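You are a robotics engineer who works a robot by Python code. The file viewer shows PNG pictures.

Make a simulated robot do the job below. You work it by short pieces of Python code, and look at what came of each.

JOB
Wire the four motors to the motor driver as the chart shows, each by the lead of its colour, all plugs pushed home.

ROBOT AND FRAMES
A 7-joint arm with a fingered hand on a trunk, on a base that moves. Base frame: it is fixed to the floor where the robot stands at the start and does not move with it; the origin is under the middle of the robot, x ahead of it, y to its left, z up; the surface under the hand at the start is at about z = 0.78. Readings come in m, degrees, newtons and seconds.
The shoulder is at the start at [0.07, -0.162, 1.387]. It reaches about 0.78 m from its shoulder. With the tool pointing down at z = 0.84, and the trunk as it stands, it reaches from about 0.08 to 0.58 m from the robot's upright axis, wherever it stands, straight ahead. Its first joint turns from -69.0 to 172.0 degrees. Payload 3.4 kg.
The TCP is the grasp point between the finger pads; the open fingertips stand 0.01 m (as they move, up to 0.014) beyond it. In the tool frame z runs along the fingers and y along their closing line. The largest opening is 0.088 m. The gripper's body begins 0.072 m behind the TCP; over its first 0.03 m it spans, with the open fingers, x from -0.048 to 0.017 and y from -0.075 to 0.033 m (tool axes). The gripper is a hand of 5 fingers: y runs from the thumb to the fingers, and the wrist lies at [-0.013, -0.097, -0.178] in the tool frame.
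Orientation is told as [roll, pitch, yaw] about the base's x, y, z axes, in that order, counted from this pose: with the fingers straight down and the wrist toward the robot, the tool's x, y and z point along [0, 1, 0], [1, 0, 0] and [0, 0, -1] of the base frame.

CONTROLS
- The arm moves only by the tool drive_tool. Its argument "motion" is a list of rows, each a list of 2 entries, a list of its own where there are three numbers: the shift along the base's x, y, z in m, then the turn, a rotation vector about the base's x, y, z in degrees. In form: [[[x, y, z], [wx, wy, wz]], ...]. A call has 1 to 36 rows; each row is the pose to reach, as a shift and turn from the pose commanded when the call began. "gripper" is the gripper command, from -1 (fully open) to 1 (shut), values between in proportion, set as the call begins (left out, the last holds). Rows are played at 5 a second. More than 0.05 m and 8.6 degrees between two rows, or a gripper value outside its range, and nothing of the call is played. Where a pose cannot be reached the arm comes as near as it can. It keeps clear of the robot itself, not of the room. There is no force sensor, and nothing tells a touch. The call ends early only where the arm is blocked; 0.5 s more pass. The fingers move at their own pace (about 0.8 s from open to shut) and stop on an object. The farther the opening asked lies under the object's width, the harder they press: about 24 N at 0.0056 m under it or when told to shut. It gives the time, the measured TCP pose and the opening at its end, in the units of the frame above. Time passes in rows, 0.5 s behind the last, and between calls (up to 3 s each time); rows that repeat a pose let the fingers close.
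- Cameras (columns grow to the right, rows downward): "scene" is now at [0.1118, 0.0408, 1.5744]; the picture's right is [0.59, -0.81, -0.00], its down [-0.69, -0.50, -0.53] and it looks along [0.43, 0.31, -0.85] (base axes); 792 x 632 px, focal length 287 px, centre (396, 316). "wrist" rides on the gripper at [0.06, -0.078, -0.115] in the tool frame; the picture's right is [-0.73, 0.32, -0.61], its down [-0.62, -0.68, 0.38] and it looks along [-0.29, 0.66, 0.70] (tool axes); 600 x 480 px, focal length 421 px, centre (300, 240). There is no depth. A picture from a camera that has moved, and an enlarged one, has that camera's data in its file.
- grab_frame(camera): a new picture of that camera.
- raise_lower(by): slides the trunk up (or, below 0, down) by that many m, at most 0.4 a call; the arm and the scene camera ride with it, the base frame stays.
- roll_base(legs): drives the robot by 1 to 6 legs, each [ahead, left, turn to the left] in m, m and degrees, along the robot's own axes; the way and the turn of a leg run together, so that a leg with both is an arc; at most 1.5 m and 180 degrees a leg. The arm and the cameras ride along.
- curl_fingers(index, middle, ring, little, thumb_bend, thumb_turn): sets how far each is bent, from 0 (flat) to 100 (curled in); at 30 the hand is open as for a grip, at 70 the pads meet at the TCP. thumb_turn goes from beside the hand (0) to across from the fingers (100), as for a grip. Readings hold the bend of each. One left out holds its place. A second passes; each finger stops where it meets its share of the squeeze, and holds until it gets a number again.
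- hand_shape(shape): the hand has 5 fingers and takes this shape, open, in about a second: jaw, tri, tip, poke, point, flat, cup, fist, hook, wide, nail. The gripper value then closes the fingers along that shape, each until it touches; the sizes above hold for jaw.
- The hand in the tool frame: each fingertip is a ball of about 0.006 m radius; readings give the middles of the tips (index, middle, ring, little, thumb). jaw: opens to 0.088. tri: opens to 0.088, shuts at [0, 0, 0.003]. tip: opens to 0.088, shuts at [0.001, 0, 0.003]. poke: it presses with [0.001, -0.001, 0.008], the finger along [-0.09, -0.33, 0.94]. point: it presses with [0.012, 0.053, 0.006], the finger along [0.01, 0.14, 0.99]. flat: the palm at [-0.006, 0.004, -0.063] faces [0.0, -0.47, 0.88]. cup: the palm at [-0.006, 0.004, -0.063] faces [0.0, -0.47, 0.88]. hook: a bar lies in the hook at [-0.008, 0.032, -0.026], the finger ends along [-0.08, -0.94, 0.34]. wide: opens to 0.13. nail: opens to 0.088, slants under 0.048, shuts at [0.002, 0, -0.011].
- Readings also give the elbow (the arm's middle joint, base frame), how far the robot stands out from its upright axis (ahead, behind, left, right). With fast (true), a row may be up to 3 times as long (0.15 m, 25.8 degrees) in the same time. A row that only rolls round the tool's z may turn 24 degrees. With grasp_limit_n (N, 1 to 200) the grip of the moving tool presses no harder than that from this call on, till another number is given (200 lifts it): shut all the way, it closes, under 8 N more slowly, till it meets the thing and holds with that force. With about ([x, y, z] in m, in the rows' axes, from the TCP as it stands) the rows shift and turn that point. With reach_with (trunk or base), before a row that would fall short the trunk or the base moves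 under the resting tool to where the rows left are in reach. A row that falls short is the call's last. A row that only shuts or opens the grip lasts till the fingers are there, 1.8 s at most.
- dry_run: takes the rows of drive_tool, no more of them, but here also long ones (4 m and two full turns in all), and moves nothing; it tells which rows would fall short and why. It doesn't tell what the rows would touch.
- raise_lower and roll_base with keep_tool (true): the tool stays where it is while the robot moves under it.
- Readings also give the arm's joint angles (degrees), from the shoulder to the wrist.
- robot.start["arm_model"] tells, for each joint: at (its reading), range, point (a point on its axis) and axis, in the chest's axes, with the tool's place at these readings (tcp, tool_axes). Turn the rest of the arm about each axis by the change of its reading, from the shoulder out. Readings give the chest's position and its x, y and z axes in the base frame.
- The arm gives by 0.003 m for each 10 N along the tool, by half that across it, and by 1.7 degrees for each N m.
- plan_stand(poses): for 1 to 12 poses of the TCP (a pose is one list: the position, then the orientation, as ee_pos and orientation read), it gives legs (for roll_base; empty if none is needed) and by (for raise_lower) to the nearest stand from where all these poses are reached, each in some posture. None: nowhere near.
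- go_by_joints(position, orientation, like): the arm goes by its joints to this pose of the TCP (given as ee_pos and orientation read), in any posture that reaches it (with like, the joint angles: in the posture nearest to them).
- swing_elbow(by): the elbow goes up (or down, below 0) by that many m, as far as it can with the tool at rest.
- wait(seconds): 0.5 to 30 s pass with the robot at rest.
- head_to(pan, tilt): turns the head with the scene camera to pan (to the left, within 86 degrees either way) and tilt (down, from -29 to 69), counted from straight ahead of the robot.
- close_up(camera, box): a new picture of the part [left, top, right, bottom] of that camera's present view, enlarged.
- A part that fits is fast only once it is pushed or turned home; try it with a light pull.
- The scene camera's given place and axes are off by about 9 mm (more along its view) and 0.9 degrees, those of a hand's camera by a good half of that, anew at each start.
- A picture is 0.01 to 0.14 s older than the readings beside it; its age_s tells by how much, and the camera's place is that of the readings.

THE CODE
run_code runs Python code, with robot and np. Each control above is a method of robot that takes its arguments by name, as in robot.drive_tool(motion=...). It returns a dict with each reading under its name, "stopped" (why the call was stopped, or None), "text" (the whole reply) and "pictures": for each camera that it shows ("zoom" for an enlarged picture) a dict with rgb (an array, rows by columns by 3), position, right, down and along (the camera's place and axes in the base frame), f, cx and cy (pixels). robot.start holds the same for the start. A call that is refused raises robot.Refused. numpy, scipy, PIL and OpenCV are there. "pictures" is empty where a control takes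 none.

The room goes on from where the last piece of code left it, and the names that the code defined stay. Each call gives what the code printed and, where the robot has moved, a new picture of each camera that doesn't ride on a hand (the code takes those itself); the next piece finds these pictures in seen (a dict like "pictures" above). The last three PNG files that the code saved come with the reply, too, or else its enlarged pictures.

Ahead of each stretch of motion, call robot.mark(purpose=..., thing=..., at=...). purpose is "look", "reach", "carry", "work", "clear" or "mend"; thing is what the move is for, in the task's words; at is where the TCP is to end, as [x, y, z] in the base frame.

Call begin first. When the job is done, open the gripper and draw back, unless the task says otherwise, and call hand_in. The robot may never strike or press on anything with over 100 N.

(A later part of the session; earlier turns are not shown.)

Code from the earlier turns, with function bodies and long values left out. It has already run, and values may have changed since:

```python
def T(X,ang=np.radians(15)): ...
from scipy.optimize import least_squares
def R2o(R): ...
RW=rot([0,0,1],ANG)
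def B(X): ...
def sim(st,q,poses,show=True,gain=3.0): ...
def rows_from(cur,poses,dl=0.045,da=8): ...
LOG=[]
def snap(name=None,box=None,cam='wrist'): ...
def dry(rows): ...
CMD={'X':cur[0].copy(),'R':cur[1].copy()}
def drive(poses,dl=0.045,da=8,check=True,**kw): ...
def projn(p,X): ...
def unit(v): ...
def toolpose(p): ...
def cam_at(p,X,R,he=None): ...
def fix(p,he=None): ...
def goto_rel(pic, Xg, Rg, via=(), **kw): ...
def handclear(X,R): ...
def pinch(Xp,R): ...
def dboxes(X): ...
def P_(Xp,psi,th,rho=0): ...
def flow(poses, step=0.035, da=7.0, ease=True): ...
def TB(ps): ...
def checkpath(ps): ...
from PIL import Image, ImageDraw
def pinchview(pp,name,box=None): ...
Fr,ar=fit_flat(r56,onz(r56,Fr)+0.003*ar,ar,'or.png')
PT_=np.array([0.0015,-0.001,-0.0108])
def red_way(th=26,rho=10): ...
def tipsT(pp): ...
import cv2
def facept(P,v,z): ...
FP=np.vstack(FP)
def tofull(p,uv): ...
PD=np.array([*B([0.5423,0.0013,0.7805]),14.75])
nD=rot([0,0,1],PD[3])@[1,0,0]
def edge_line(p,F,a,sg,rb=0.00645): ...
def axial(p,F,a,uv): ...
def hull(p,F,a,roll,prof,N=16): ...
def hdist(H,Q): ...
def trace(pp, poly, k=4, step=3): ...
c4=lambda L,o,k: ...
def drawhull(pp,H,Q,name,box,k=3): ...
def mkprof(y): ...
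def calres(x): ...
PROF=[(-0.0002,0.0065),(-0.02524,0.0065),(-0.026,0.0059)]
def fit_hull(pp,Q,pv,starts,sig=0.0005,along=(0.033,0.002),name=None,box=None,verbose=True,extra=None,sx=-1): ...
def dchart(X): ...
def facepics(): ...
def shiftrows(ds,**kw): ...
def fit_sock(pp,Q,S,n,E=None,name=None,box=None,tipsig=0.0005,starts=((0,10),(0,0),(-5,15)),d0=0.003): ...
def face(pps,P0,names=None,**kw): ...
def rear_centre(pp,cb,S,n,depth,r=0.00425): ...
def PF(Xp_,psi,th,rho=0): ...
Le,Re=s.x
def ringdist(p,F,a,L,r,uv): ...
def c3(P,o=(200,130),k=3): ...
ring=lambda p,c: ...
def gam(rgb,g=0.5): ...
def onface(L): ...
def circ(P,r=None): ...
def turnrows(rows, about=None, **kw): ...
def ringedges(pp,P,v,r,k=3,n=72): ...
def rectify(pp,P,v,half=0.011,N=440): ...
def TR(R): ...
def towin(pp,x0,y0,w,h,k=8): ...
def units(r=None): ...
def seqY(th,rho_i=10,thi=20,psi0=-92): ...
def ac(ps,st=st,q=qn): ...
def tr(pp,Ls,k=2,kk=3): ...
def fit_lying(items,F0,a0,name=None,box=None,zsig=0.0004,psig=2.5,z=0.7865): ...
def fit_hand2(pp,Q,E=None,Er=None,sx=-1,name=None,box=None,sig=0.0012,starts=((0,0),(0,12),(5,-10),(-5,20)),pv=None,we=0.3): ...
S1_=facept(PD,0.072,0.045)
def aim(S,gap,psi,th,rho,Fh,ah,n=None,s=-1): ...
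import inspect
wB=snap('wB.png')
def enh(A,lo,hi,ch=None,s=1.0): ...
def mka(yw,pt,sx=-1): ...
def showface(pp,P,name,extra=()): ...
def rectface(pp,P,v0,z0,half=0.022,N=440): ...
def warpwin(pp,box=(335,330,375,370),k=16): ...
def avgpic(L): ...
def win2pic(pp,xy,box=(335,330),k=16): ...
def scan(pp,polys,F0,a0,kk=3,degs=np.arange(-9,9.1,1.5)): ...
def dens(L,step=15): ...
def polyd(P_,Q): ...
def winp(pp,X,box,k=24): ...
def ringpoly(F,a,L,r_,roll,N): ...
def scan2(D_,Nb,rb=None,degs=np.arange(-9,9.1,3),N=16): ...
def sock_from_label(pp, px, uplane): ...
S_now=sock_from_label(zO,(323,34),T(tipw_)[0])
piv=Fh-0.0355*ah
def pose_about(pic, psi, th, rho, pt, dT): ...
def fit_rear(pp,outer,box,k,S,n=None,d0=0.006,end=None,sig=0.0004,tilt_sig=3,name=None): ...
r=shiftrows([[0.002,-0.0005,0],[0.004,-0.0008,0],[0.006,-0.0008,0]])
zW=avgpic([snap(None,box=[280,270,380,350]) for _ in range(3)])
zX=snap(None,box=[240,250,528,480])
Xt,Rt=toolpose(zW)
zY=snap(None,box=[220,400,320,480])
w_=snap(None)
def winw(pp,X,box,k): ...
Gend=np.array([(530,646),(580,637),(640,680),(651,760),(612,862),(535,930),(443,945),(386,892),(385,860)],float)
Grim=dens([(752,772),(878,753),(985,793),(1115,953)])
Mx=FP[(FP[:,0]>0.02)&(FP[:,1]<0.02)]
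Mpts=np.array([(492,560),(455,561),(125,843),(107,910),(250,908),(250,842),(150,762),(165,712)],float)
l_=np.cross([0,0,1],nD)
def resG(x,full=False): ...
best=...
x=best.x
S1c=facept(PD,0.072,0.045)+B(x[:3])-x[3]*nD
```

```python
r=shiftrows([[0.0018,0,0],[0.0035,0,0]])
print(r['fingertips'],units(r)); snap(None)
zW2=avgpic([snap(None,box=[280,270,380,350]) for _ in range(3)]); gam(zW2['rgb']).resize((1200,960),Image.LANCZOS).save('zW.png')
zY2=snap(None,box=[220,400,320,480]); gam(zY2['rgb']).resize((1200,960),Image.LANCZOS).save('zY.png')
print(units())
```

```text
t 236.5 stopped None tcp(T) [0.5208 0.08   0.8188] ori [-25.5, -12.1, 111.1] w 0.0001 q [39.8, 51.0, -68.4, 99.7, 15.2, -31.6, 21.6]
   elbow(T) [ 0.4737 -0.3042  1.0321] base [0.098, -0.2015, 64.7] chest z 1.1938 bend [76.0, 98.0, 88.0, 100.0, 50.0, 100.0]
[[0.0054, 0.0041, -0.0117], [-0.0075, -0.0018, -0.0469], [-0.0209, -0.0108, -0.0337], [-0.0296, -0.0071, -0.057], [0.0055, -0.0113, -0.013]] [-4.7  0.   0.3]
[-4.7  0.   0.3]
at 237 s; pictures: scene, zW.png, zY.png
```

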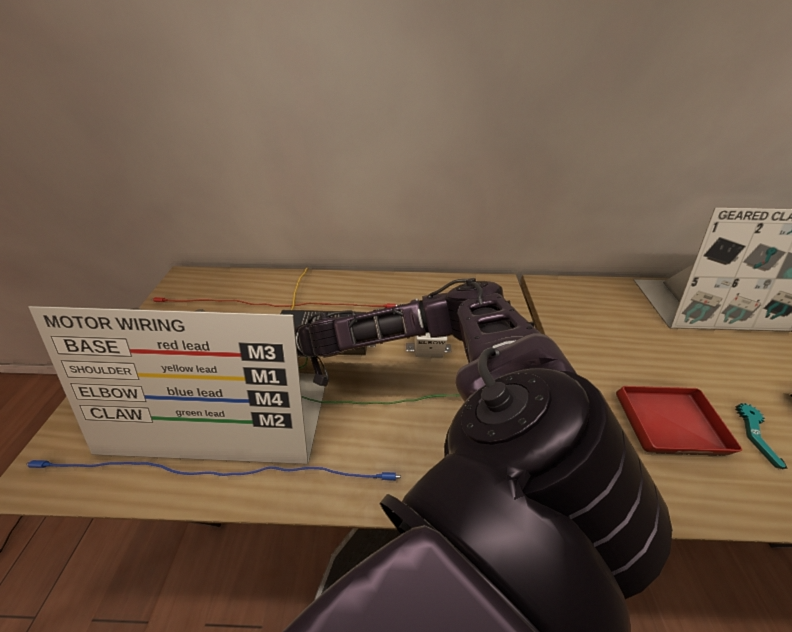

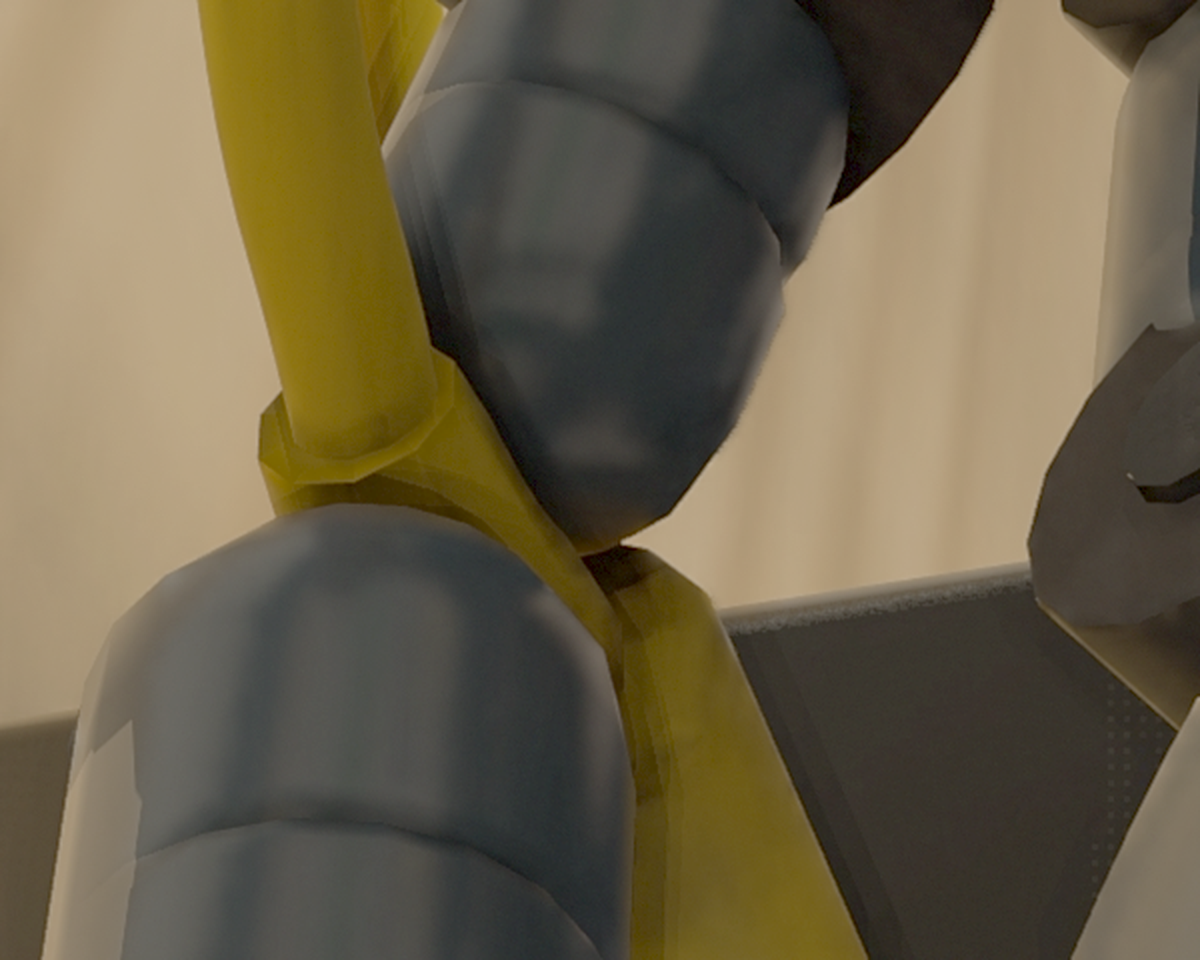

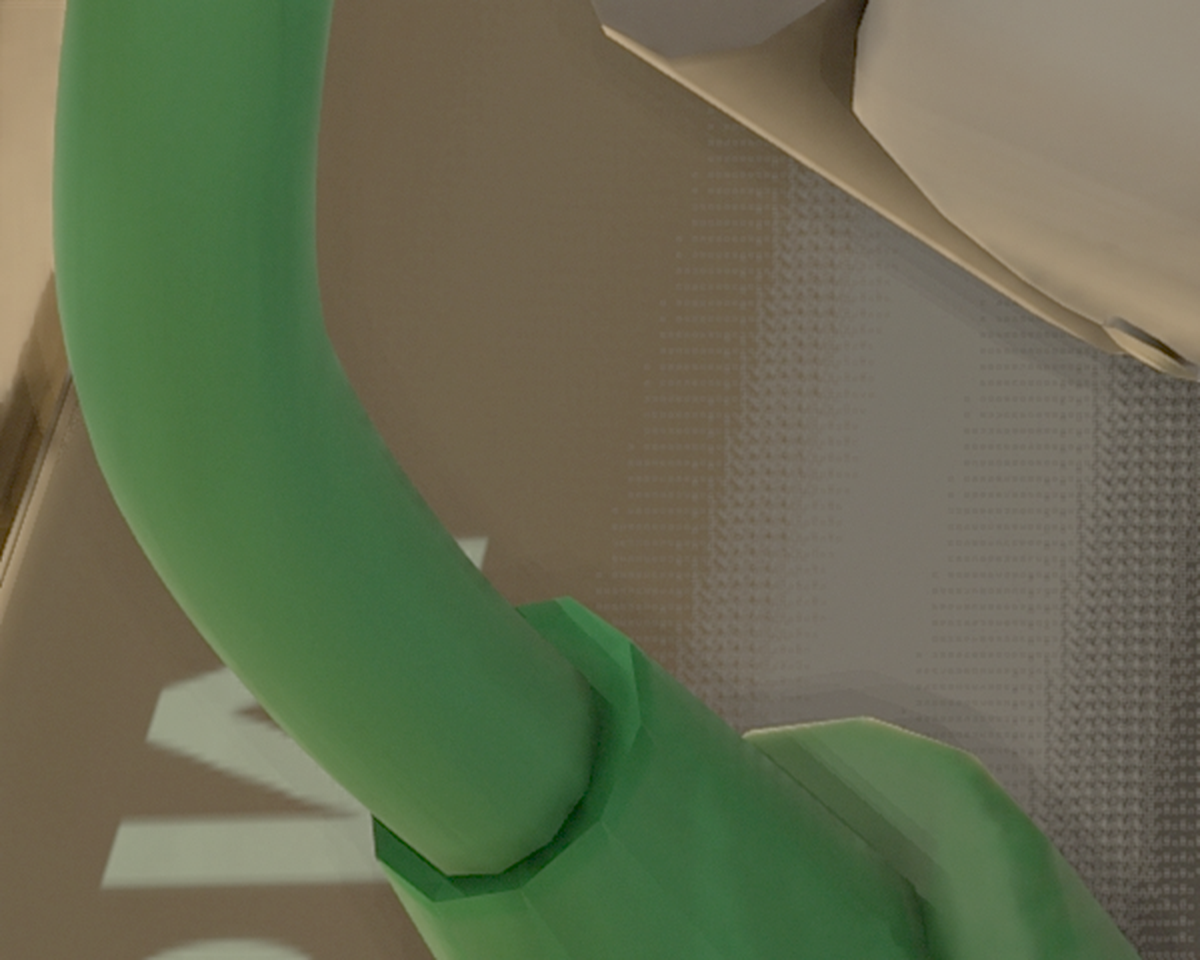

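```python
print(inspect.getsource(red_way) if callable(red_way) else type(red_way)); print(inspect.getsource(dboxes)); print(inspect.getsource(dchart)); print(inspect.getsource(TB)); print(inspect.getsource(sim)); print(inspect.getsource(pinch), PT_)
print(T(Fr),T(ar))
gam(LOG[300]['rgb']).save('e1.png'); gam(LOG[301]['rgb']).save('e2.png'); print(T(LOG[301]['tcp']),R2o(LOG[301]['R']))
```

```text
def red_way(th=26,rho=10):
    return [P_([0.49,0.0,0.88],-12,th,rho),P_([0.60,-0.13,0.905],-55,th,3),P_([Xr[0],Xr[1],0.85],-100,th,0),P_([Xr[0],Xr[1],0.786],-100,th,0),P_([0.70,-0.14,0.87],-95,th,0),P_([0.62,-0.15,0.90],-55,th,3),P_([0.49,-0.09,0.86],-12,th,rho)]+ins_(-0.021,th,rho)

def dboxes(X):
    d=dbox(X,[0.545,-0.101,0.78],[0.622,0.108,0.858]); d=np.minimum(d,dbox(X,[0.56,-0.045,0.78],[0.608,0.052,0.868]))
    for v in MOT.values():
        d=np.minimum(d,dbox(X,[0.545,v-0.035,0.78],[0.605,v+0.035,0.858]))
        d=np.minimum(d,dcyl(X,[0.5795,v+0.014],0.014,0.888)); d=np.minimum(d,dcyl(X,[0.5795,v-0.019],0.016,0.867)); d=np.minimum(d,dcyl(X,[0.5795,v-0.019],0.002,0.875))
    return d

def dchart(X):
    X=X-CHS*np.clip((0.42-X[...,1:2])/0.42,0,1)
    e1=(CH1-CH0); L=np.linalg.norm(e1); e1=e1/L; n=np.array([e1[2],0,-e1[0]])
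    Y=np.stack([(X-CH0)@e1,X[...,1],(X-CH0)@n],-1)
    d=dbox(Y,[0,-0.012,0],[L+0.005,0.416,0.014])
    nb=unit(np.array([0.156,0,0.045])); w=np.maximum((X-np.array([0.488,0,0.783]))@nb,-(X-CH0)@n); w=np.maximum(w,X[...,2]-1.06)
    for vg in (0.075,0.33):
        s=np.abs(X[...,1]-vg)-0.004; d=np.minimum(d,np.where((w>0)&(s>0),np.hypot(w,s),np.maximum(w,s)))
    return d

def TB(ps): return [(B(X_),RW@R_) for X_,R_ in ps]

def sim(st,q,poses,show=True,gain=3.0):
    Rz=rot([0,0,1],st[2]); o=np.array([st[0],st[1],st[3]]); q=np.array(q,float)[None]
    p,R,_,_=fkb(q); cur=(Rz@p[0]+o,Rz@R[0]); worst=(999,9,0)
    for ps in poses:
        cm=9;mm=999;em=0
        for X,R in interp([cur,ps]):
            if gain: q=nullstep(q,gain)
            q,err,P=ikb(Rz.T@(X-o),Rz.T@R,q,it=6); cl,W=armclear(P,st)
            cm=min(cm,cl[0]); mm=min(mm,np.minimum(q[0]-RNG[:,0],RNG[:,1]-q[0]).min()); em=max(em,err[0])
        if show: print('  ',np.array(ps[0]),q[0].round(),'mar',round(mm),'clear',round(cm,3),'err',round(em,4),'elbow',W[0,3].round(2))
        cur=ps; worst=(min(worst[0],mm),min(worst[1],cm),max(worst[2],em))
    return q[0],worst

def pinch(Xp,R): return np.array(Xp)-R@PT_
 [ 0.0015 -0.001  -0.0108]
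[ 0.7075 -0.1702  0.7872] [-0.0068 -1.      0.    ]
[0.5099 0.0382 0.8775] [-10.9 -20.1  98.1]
at 237 s; pictures: e1.png, e2.png
```

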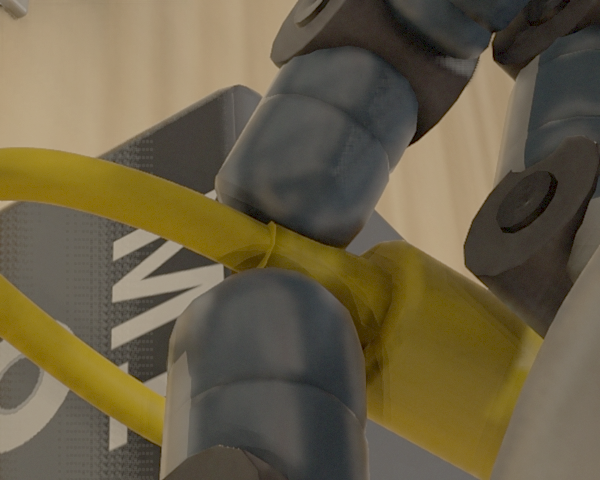

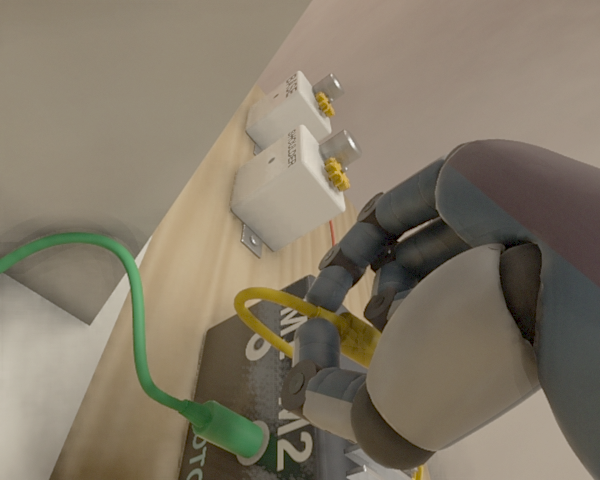

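```python
def camsee(X,R,pts):
    p=cam_at(wB,B(X),RW@R,None); uv=projn(p,np.array(pts)); v_=T(unit(np.array(pts[0])-np.array(p['position']))); return uv.round().tolist(),'angle off axis %.0f'%np.degrees(np.arccos(v_[0]))
rear_r=T(Fr-0.026*ar); Xr=T(Fr-0.0305*ar); print(Xr)
wayA=[P_([0.510,0.074,0.850],5,22,13),P_([0.522,0.058,0.885],-3,14,16),P_([0.55,0.02,0.905],-15,11,15)]
wayB=[P_([0.61,-0.07,0.92],-48,12,8),P_([0.685,-0.13,0.885],-82,12,2),P_([Xr[0],Xr[1],0.83],-90.4,12,0),P_([Xr[0],Xr[1],0.7865],-90.4,12,0)]
for X,R in wayA+wayB: print(X.round(3),handclear(X,R),camsee(X,R,[S1_,S1_-0.026*nD,facept(PD,0.024,0.045)]))
checkpath(flow(TB(wayA+wayB)))
```

```text
[ 0.7077 -0.1397  0.7872]
[0.515 0.078 0.841] {'cam': 35, 'bar': 59, 'little': 20, 'palm': 27, 'fing': 26} ([[302.0, 391.0], [270.0, 346.0], [275.0, 535.0]], 'angle off axis 46')
[0.526 0.062 0.876] {'cam': 34, 'bar': 56, 'little': 39, 'palm': 52, 'fing': 28} ([[235.0, 363.0], [194.0, 328.0], [208.0, 482.0]], 'angle off axis 55')
[0.554 0.023 0.895] {'cam': 45, 'bar': 68, 'little': 54, 'palm': 63, 'fing': 33} ([[172.0, 271.0], [125.0, 244.0], [152.0, 367.0]], 'angle off axis 64')
[ 0.614 -0.071  0.91 ] {'cam': 74, 'bar': 100, 'little': 79, 'palm': 87, 'fing': 56} ([[-94.0, 29.0], [-204.0, -5.0], [-78.0, 147.0]], 'angle off axis 77')
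[ 0.687 -0.133  0.875] {'cam': 93, 'bar': 106, 'little': 94, 'palm': 64, 'fing': 46} ([[370024.0, 67651.0], [4850.0, 710.0], [-4429.0, 272.0]], 'angle off axis 106')
[ 0.709 -0.143  0.82 ] {'cam': 48, 'bar': 60, 'little': 66, 'palm': 44, 'fing': 49} ([[1468.0, 288.0], [1260.0, 183.0], [1765.0, -24.0]], 'angle off axis 120')
[ 0.709 -0.143  0.776] {'cam': 12, 'bar': 18, 'little': 23, 'palm': 18, 'fing': 5} ([[961.0, 324.0], [888.0, 240.0], [988.0, 146.0]], 'angle off axis 123')
22 rows; end q [ 37.  55. -55.  73.  25. -68.  74.] margin 3 armclear 0.018 err 0.0000 {'cam': 12, 'bar': 18, 'little': 6, 'palm': 18, 'fing': 5}
at 237 s; pictures: none, as the robot has not moved
```

```python
robot.mark(purpose='clear',thing='yellow lead plug in M1',at=[float(v) for v in B(wayA[-1][0])])
r=shiftrows([[-0.005,0,0],[-0.0105,0,0]]); print(units(r))
ps=flow(TB(wayA),step=0.022); ps=[(CMD['X']+B([-0.001,0,0]),CMD['R'])]+ps; checkpath(ps)
r=drive(ps,dl=0.049,da=8.5,gripper=0.4545)
w_=snap(None); gam(w_['rgb']).resize((1200,960),Image.LANCZOS).save('wY.png')
zZ=snap(None,box=[85,215,205,311]); gam(zZ['rgb']).resize((1200,960),Image.LANCZOS).save('zZ.png'); print(r['fingertips'])
```

```text
t 237.4 stopped None tcp(T) [0.5202 0.08   0.8179] ori [-25.7, -12.0, 110.8] w 0.0005 q [39.1, 50.8, -67.7, 100.8, 13.9, -33.2, 22.1]
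   elbow(T) [ 0.4748 -0.3062  1.0332] base [0.0984, -0.2014, 64.7] chest z 1.194 bend [76.0, 98.0, 87.0, 100.0, 50.0, 100.0]
[-0.7 -0.5  0.1]
10 rows; end q [ 41.  66. -61. 113.  28. -39.  37.] margin 31 armclear 0.034 err 0.0000 {'cam': 33, 'bar': 56, 'little': 6, 'palm': 21, 'fing': 23}
t 240.6 stopped None tcp(T) [0.5547 0.0227 0.896 ] ori [-10.9, -15.2, 90.2] w 0.0251 q [42.3, 65.7, -62.6, 112.9, 27.5, -39.4, 38.0]
   elbow(T) [ 0.4916 -0.3638  1.0927] base [0.0981, -0.2015, 64.7] chest z 1.1923 bend [70.0, 93.0, 95.0, 96.0, 50.0, 100.0]
[[0.0023, 0.0181, -0.0099], [-0.0074, -0.0031, -0.0395], [-0.0211, -0.0061, -0.0461], [-0.0301, -0.0071, -0.0519], [0.0002, -0.0191, -0.0112]]
at 241 s; pictures: scene, wY.png, zZ.png
```

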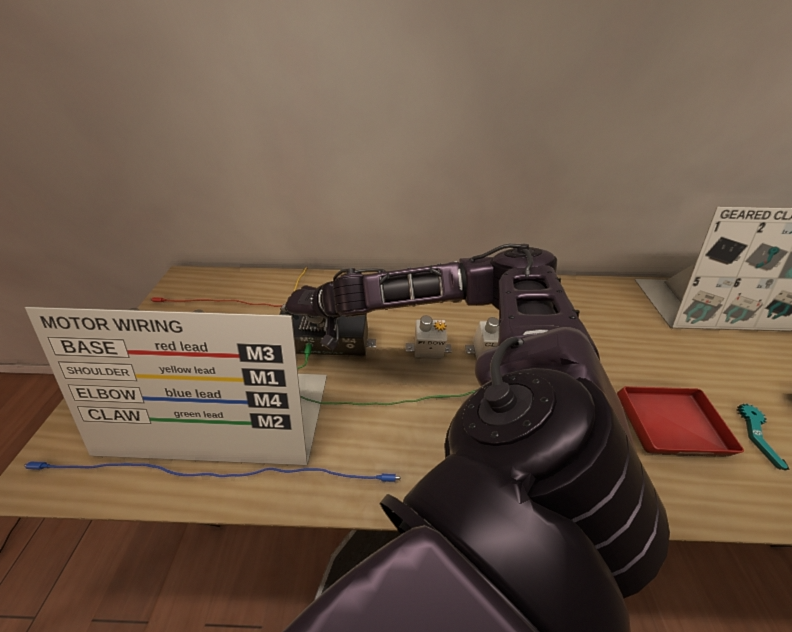

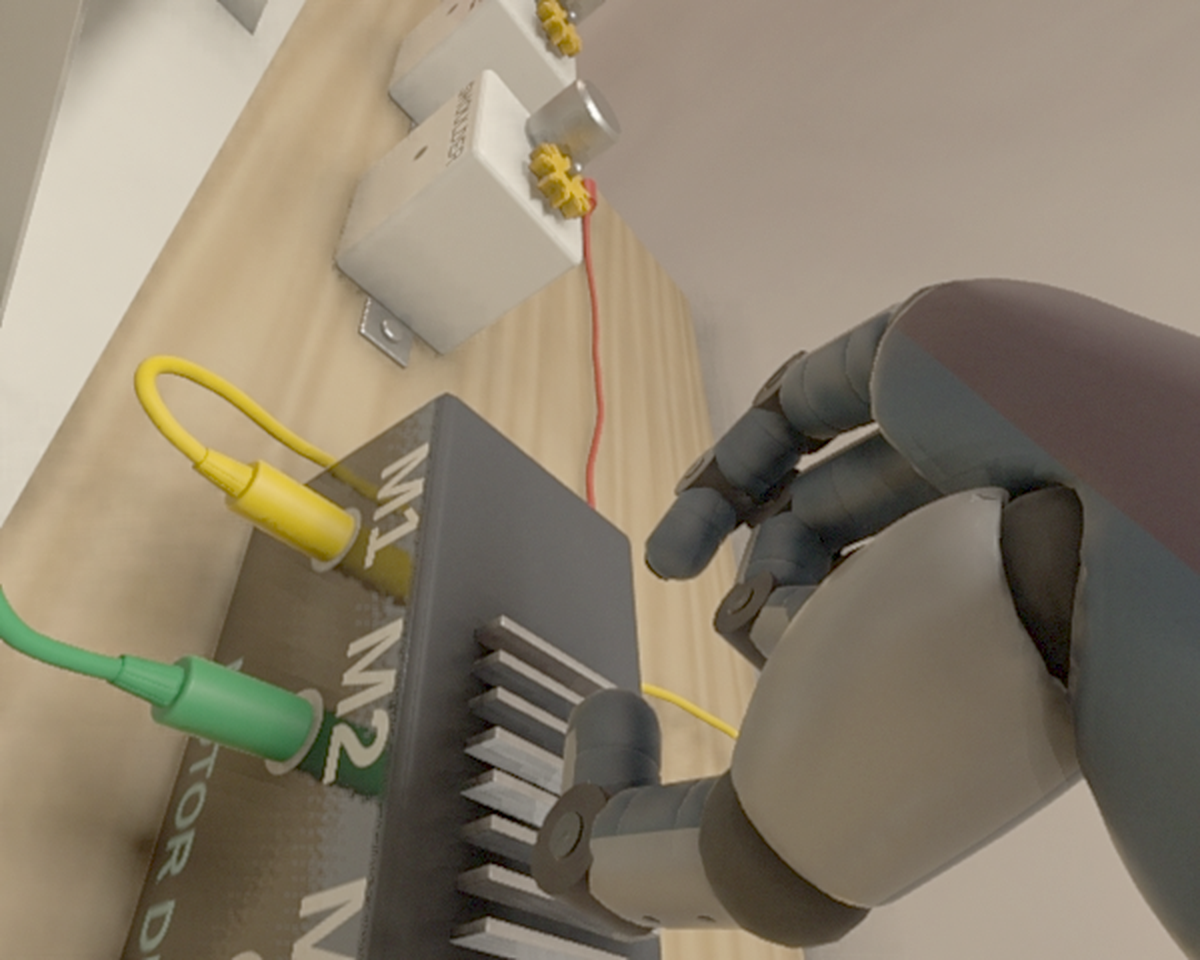

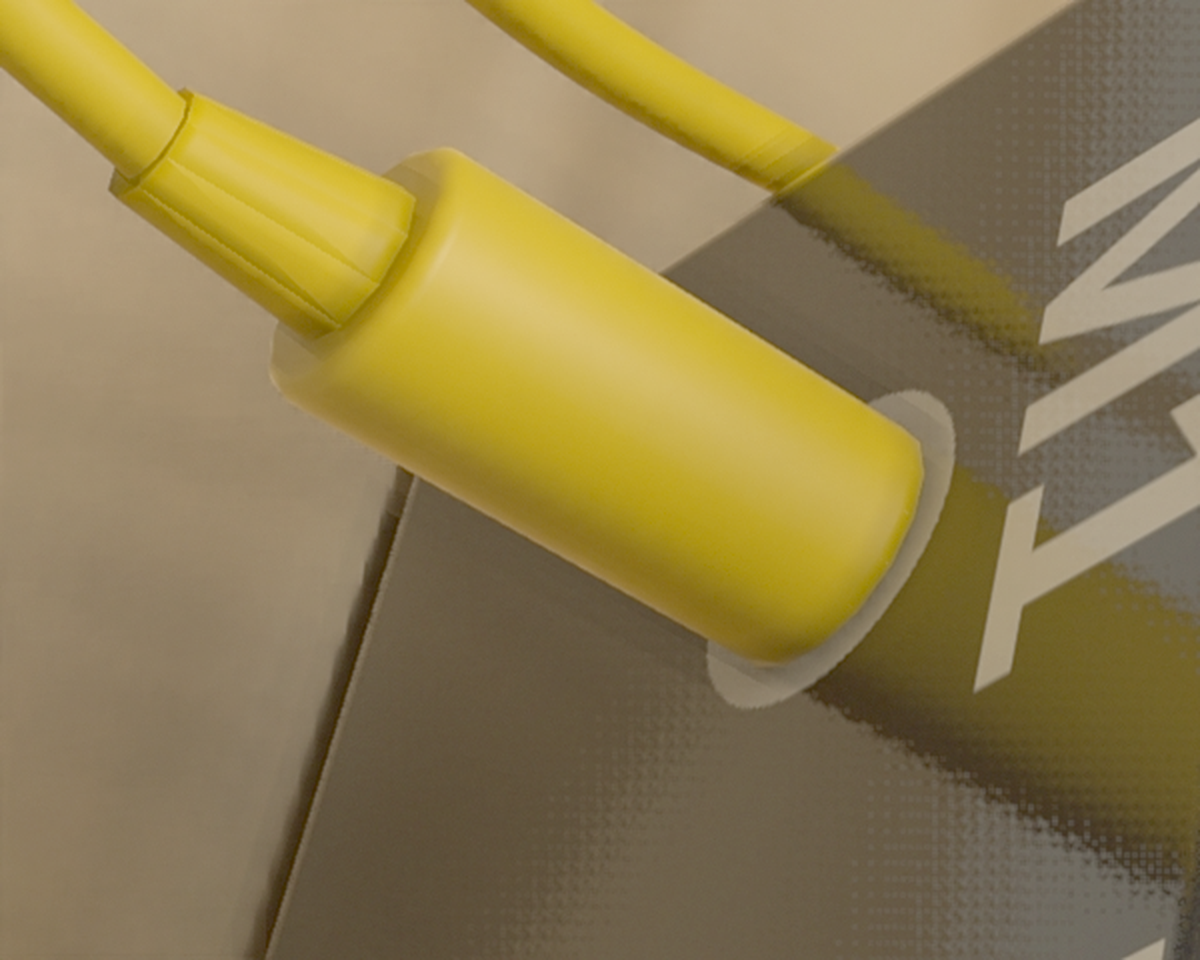

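```python
zG2=snap(None,box=[55,305,175,401]); gam(zG2['rgb']).resize((1200,960),Image.LANCZOS).save('zG2.png')
# depth of yellow from body outline + ring outline in one picture
Qy=tr(zZ,[[(400,160),(447,148),(462,153)],[(470,158),(860,400)],[(875,408),(919,443),(922,480),(912,520),(885,570),(850,617),(810,652),(770,663),(742,657)],[(700,634),(420,477)],[(385,457),(290,400),(271,378),(271,345)]],kk=4)
Qr=tr(zZ,[[(875,400),(910,391),(935,398),(952,420),(955,450),(947,495),(925,545),(895,595),(860,640),(820,678),(785,700),(750,709),(722,698),(709,675),(708,648)]],kk=4)
p=fix(zZ); RR_=0.00865
def resY(x):
    S_=facept(PD,0.072,0.045)+B(x[:3]); a=unit(nD+x[4]*l_+x[5]*np.array([0,0,1])); F=S_-x[3]*nD
    return np.r_[hdist(hull(p,F,a,x[6],PROF),Qy),hdist(hull(p,S_,nD,0,[(0,RR_)],N=64),Qr),x[:3]/0.002]
best=min((least_squares(resY,[0,0,0,0.0005,0,0,r1],x_scale=[1e-3]*4+[0.02,0.02,0.05],loss='soft_l1') for r1 in np.radians([0,7.5,15])),key=lambda s:s.cost); x=best.x
print(best.cost,'face offset',(x[:3]*1e3).round(1),'gap mm %.2f'%(x[3]*1e3),'tilt',np.degrees(x[4:6]).round(1))
S_=facept(PD,0.072,0.045)+B(x[:3]); a=unit(nD+x[4]*l_+x[5]*np.array([0,0,1])); F=S_-x[3]*nD
for nm_,E_,x0 in (('end',[(110,188),(114,170),(125,192),(170,155),(192,120),(188,89),(178,93)],[0.0365,0.0027]),('root',[(318,340),(340,326),(378,282),(408,235),(414,200)],[0.026,0.0041])):
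    s=least_squares(lambda y:ringdist(p,F,a,y[0],y[1],np.array(E_)/2),x0,x_scale=[1e-3,1e-3]); print(nm_,s.x,s.cost)
```

```text
78.72179253462181 face offset [-0.6  1.1  0.1] gap mm -0.12 tilt [-0.5  0.6]
end [0.0361 0.0028] 5.299800570510635
root [0.0261 0.004 ] 0.5831475477372828
at 241 s; pictures: zG2.png
```

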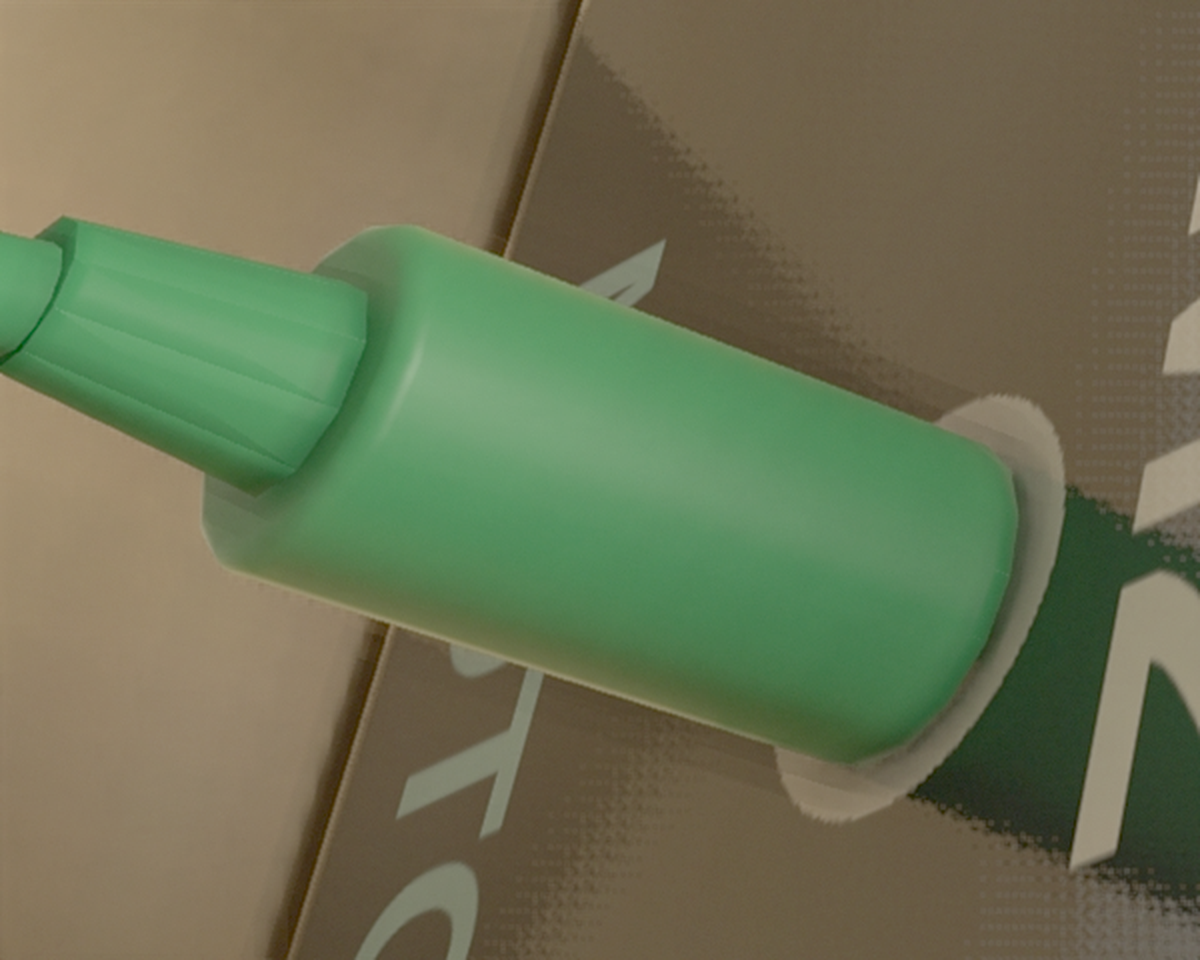

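```python
Le,Re,Rr_=0.0362,0.00275,0.004
def gapfit(pp,Lb,Lr,S0,n=None,rr=0.00865,name=None):
    n=nD if n is None else n; l_=np.cross([0,0,1],n); Qy=tr(pp,Lb,kk=4); Qr=tr(pp,Lr,kk=4); p=fix(pp)
    def mk(x): S_=S0+B(x[:3]); a=unit(n+x[4]*l_+x[5]*np.array([0,0,1])); return S_,S_-x[3]*n,a
    def res(x):
        S_,F,a=mk(x); return np.r_[hdist(hull(p,F,a,x[6],PROF),Qy),hdist(hull(p,S_,n,0,[(0,rr)],N=64),Qr),x[:3]/0.002]
    best=min((least_squares(res,[0,0,0,0.0005,0,0,r1],x_scale=[1e-3]*4+[0.02,0.02,0.05],loss='soft_l1') for r1 in np.radians([0,7.5,15])),key=lambda s:s.cost); x=best.x
    print('cost %.1f'%best.cost,'face offset',(x[:3]*1e3).round(1),'gap mm %.2f'%(x[3]*1e3),'tilt',np.degrees(x[4:6]).round(1))
    if name: S_,F,a=mk(x); drawhull(pp,hull(p,F,a,x[6],PROF),np.vstack([Qy,Qr]),name,[0,0,600,480],k=2)
gapfit(zG2,[[(322,265),(368,229),(405,225),(425,229)],[(440,233),(930,423)],[(945,428),(990,452),(1010,475),(1017,515),(1010,570),(990,635),(955,692),(905,740),(855,764),(835,762)],[(765,738),(560,675)],[(440,638),(235,573),(218,560),(203,525),(204,480)]],
 [[(945,417),(975,399),(1005,395),(1035,405),(1056,435),(1065,480),(1060,540),(1043,605),(1015,670),(975,735),(930,785),(880,815),(840,823),(805,812),(783,780),(777,750)]],facept(PD,0.024,0.045),name='e1.png')
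```

```text
cost 118.5 face offset [-1.   0.5  0.6] gap mm 0.35 tilt [ 2.9 -0.9]
at 241 s; pictures: e1.png
```

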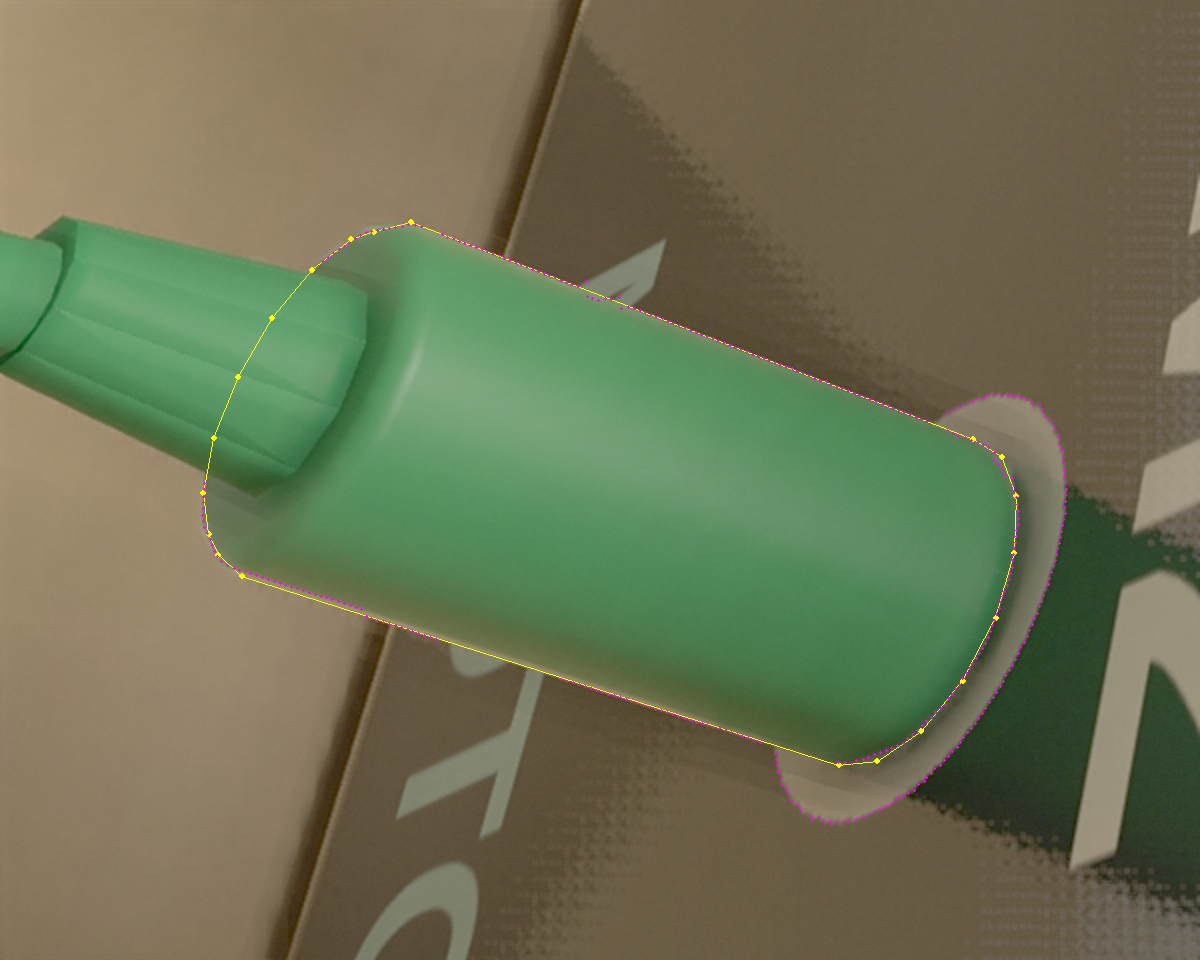

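```python
ps=flow(TB(wayB[:3])); checkpath(ps)
print(dry(rows_from((CMD['X'],CMD['R']),ps+TB(wayB[3:]),0.049,8.5)))
robot.mark(purpose='reach',thing='red lead, right plug',at=[float(v) for v in B(wayB[3][0])])
r=drive(ps,dl=0.049,da=8.5)
w_=snap(None); gam(w_['rgb']).resize((1200,960),Image.LANCZOS).save('wY.png')
print(projn(fix(w_),np.array([Fr,Fr-0.026*ar,Fr-0.036*ar])))
```

```text
16 rows; end q [ 41.  59. -56.  80.  29. -74.  73.] margin 3 armclear 0.057 err 0.0000 {'cam': 46, 'bar': 60, 'little': 56, 'palm': 44, 'fing': 34}
every row is in reach
t 244.3 stopped None tcp(T) [ 0.7101 -0.1454  0.8188] ori [-12.0, 0.0, 14.7] w 0.0251 q [40.4, 58.8, -55.4, 80.5, 28.2, -74.7, 73.1]
   elbow(T) [ 0.4882 -0.3398  1.0657] base [0.0981, -0.2015, 64.7] chest z 1.1947 bend [70.0, 93.0, 95.0, 96.0, 50.0, 100.0]
[[286.3132 377.81  ]
 [245.9575 340.5612]
 [228.9247 324.8397]]
at 244 s; pictures: scene, wY.png
```

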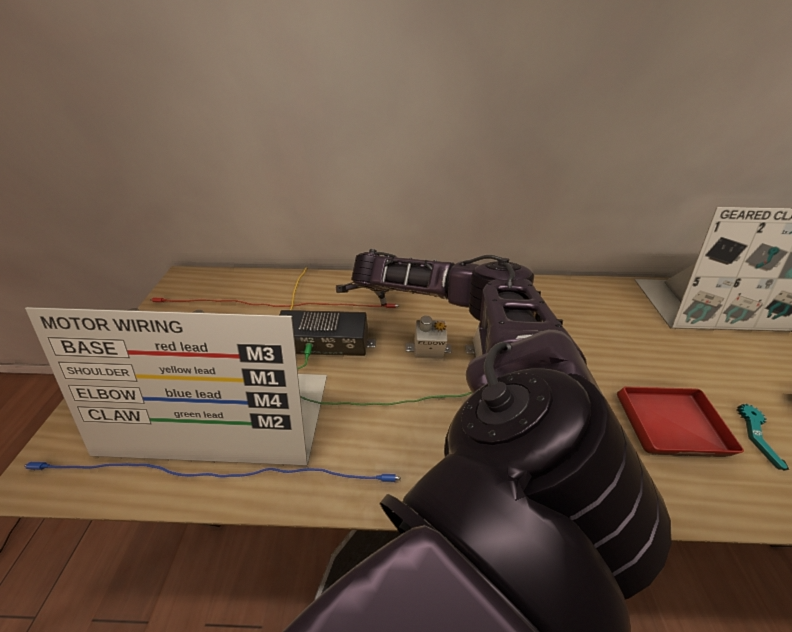

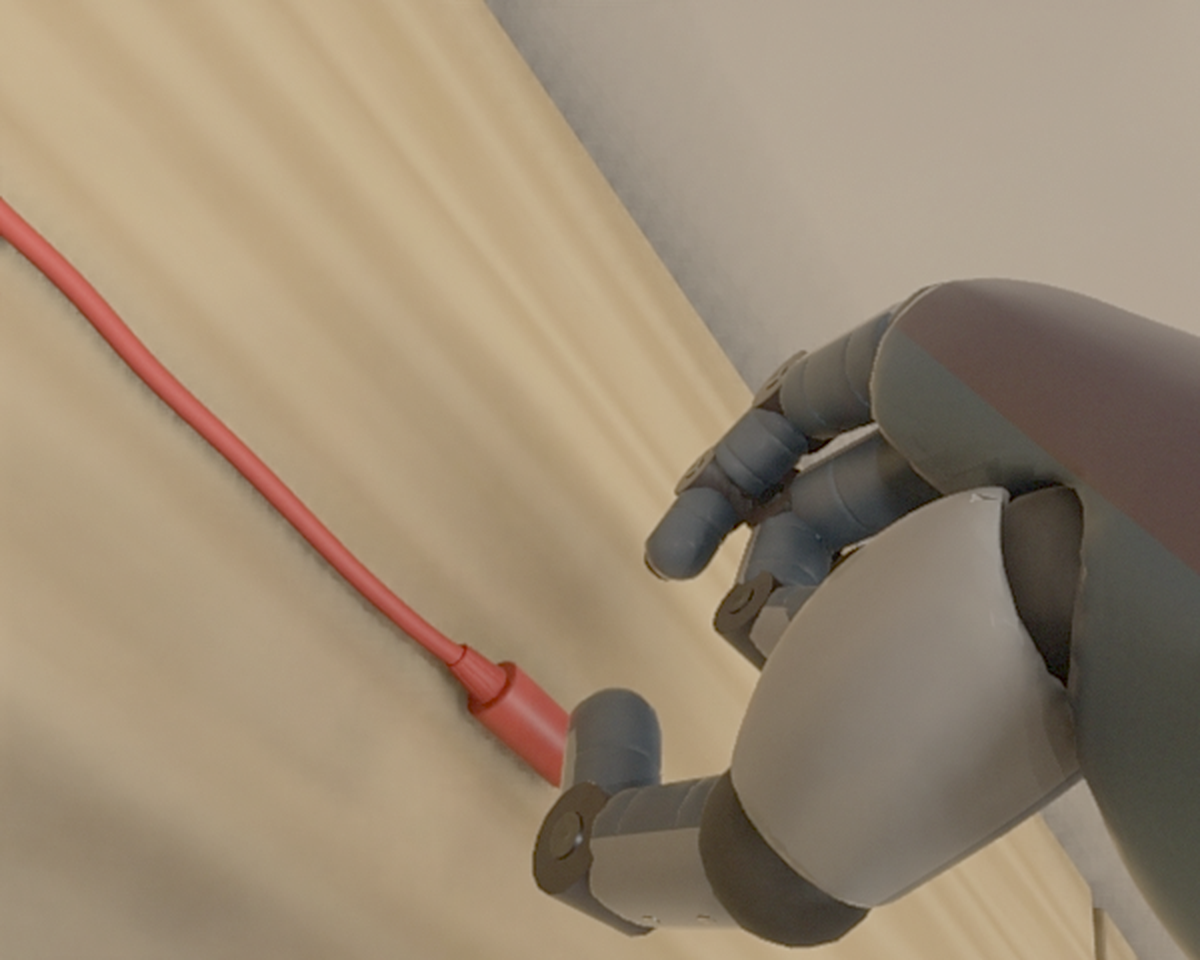

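```python
rA=snap(None,box=[205,315,305,395]); gam(rA['rgb']).resize((1200,960),Image.LANCZOS).save('rA.png')
```

```text
at 244 s; pictures: rA.png
```

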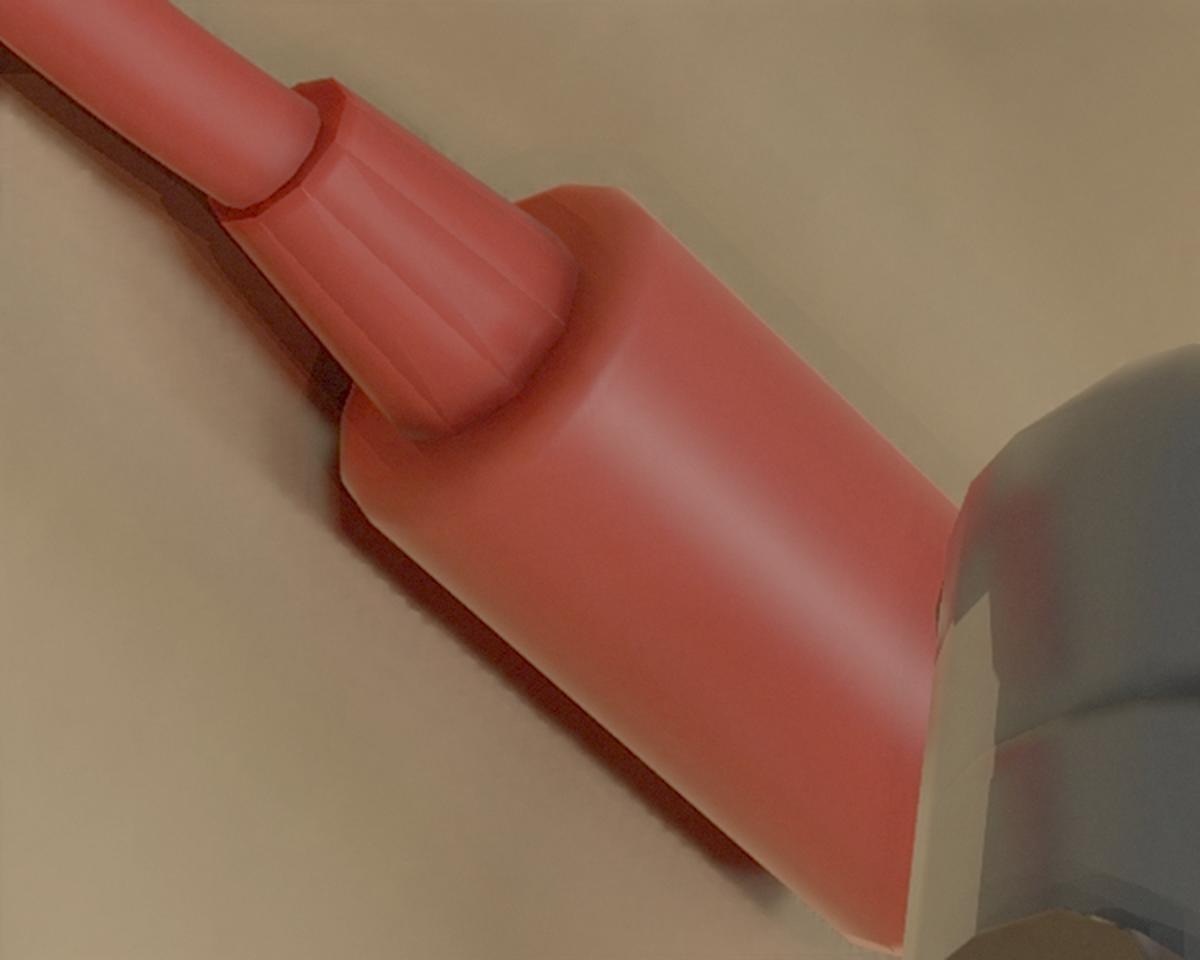

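```python
Q=tr(rA,[[(520,201),(562,185),(618,188),(635,200)],[(645,210),(950,502)],[(352,390),(341,425),(341,480),(368,518)],[(380,528),(845,935)],[(852,941),(895,952)]],kk=4)
E=np.array([(295,86),(332,78),(348,95),(340,135),(305,185),(255,217),(220,221),(210,203)])/2
Fr2,ar2=fit_lying([(rA,Q,E)],Fr,ar,'fA.png')
```

```text
cost 7.5 F [ 0.7072 -0.1709  0.7859] rear [ 0.7071 -0.1449  0.7864] psi -89.6 pitch -1.2
at 244 s; pictures: fA.png
```

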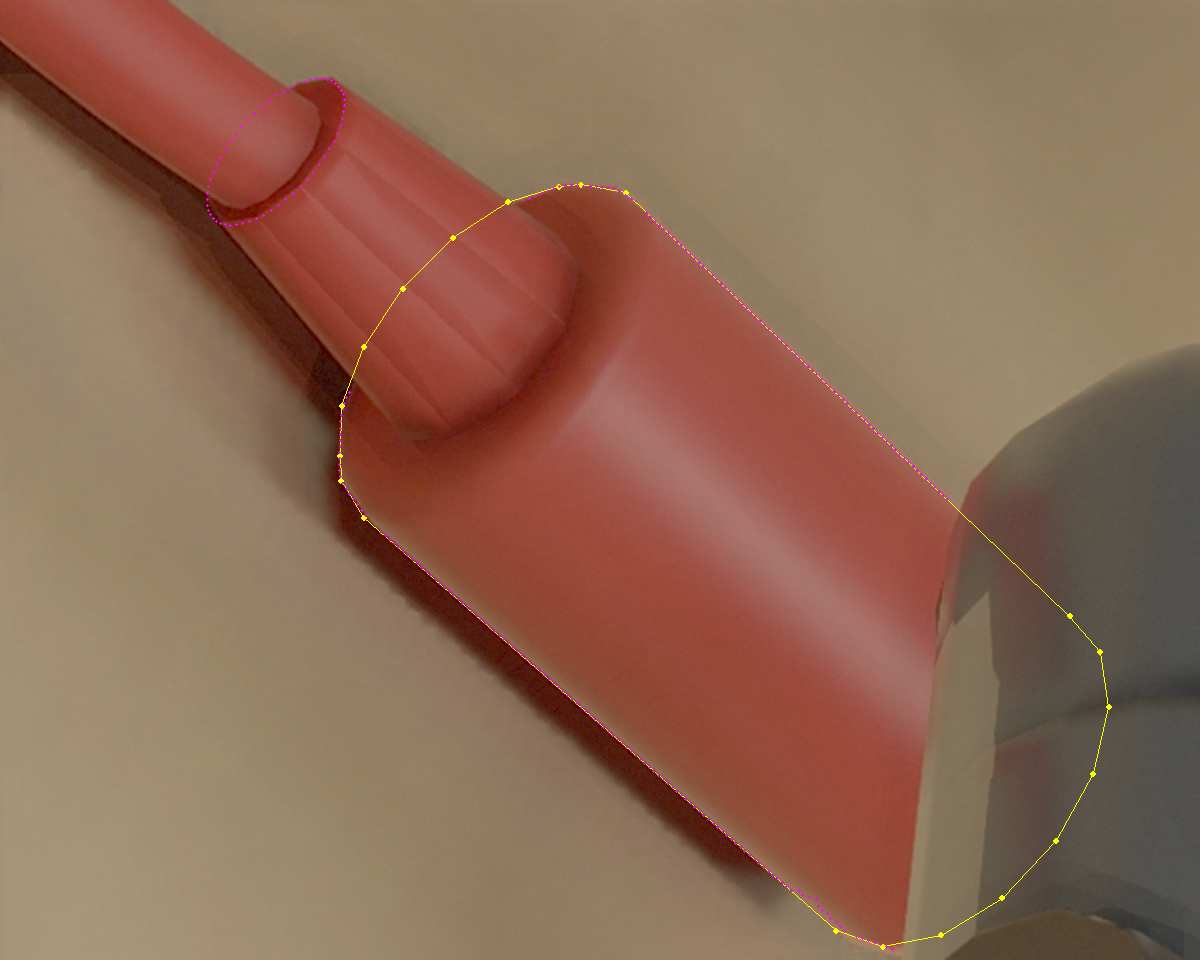

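```python
Xp=T(Fr2-0.031*ar2); Xp[2]=0.7868
tgt=TB([P_(Xp,-89.0,12,0)])[0]; via=TB([P_(Xp+[0,0,0.02],-89.0,12,0),P_(Xp+[0,0,0.006],-89.0,12,0)])
r=goto_rel(rA,*tgt,via=via,dl=0.03)
rB=snap(None,box=[270,250,400,354]); pinchview(rB,'rB.png'); print(r['fingertips'],tipsT() if False else '')
Xt,Rt=toolpose(rB); print('pinch at',T(Xt+Rt@PT_),'want',Xp)
```

```text
t 245.3 stopped None tcp(T) [ 0.7075 -0.1438  0.777 ] ori [-12.1, 0.2, 15.7] w 0.025 q [37.6, 55.1, -56.2, 74.2, 25.3, -68.9, 73.9]
   elbow(T) [ 0.4817 -0.3274  1.0489] base [0.0981, -0.2015, 64.7] chest z 1.1947 bend [70.0, 93.0, 95.0, 96.0, 50.0, 100.0]
[[0.003, 0.0179, -0.0105], [-0.0074, -0.0031, -0.0395], [-0.0211, -0.0061, -0.0461], [-0.0301, -0.0071, -0.0519], [0.0002, -0.0191, -0.0112]] 
pinch at [ 0.7072 -0.1397  0.7872] want [ 0.707  -0.1399  0.7868]
at 245 s; pictures: scene, rB.png
```

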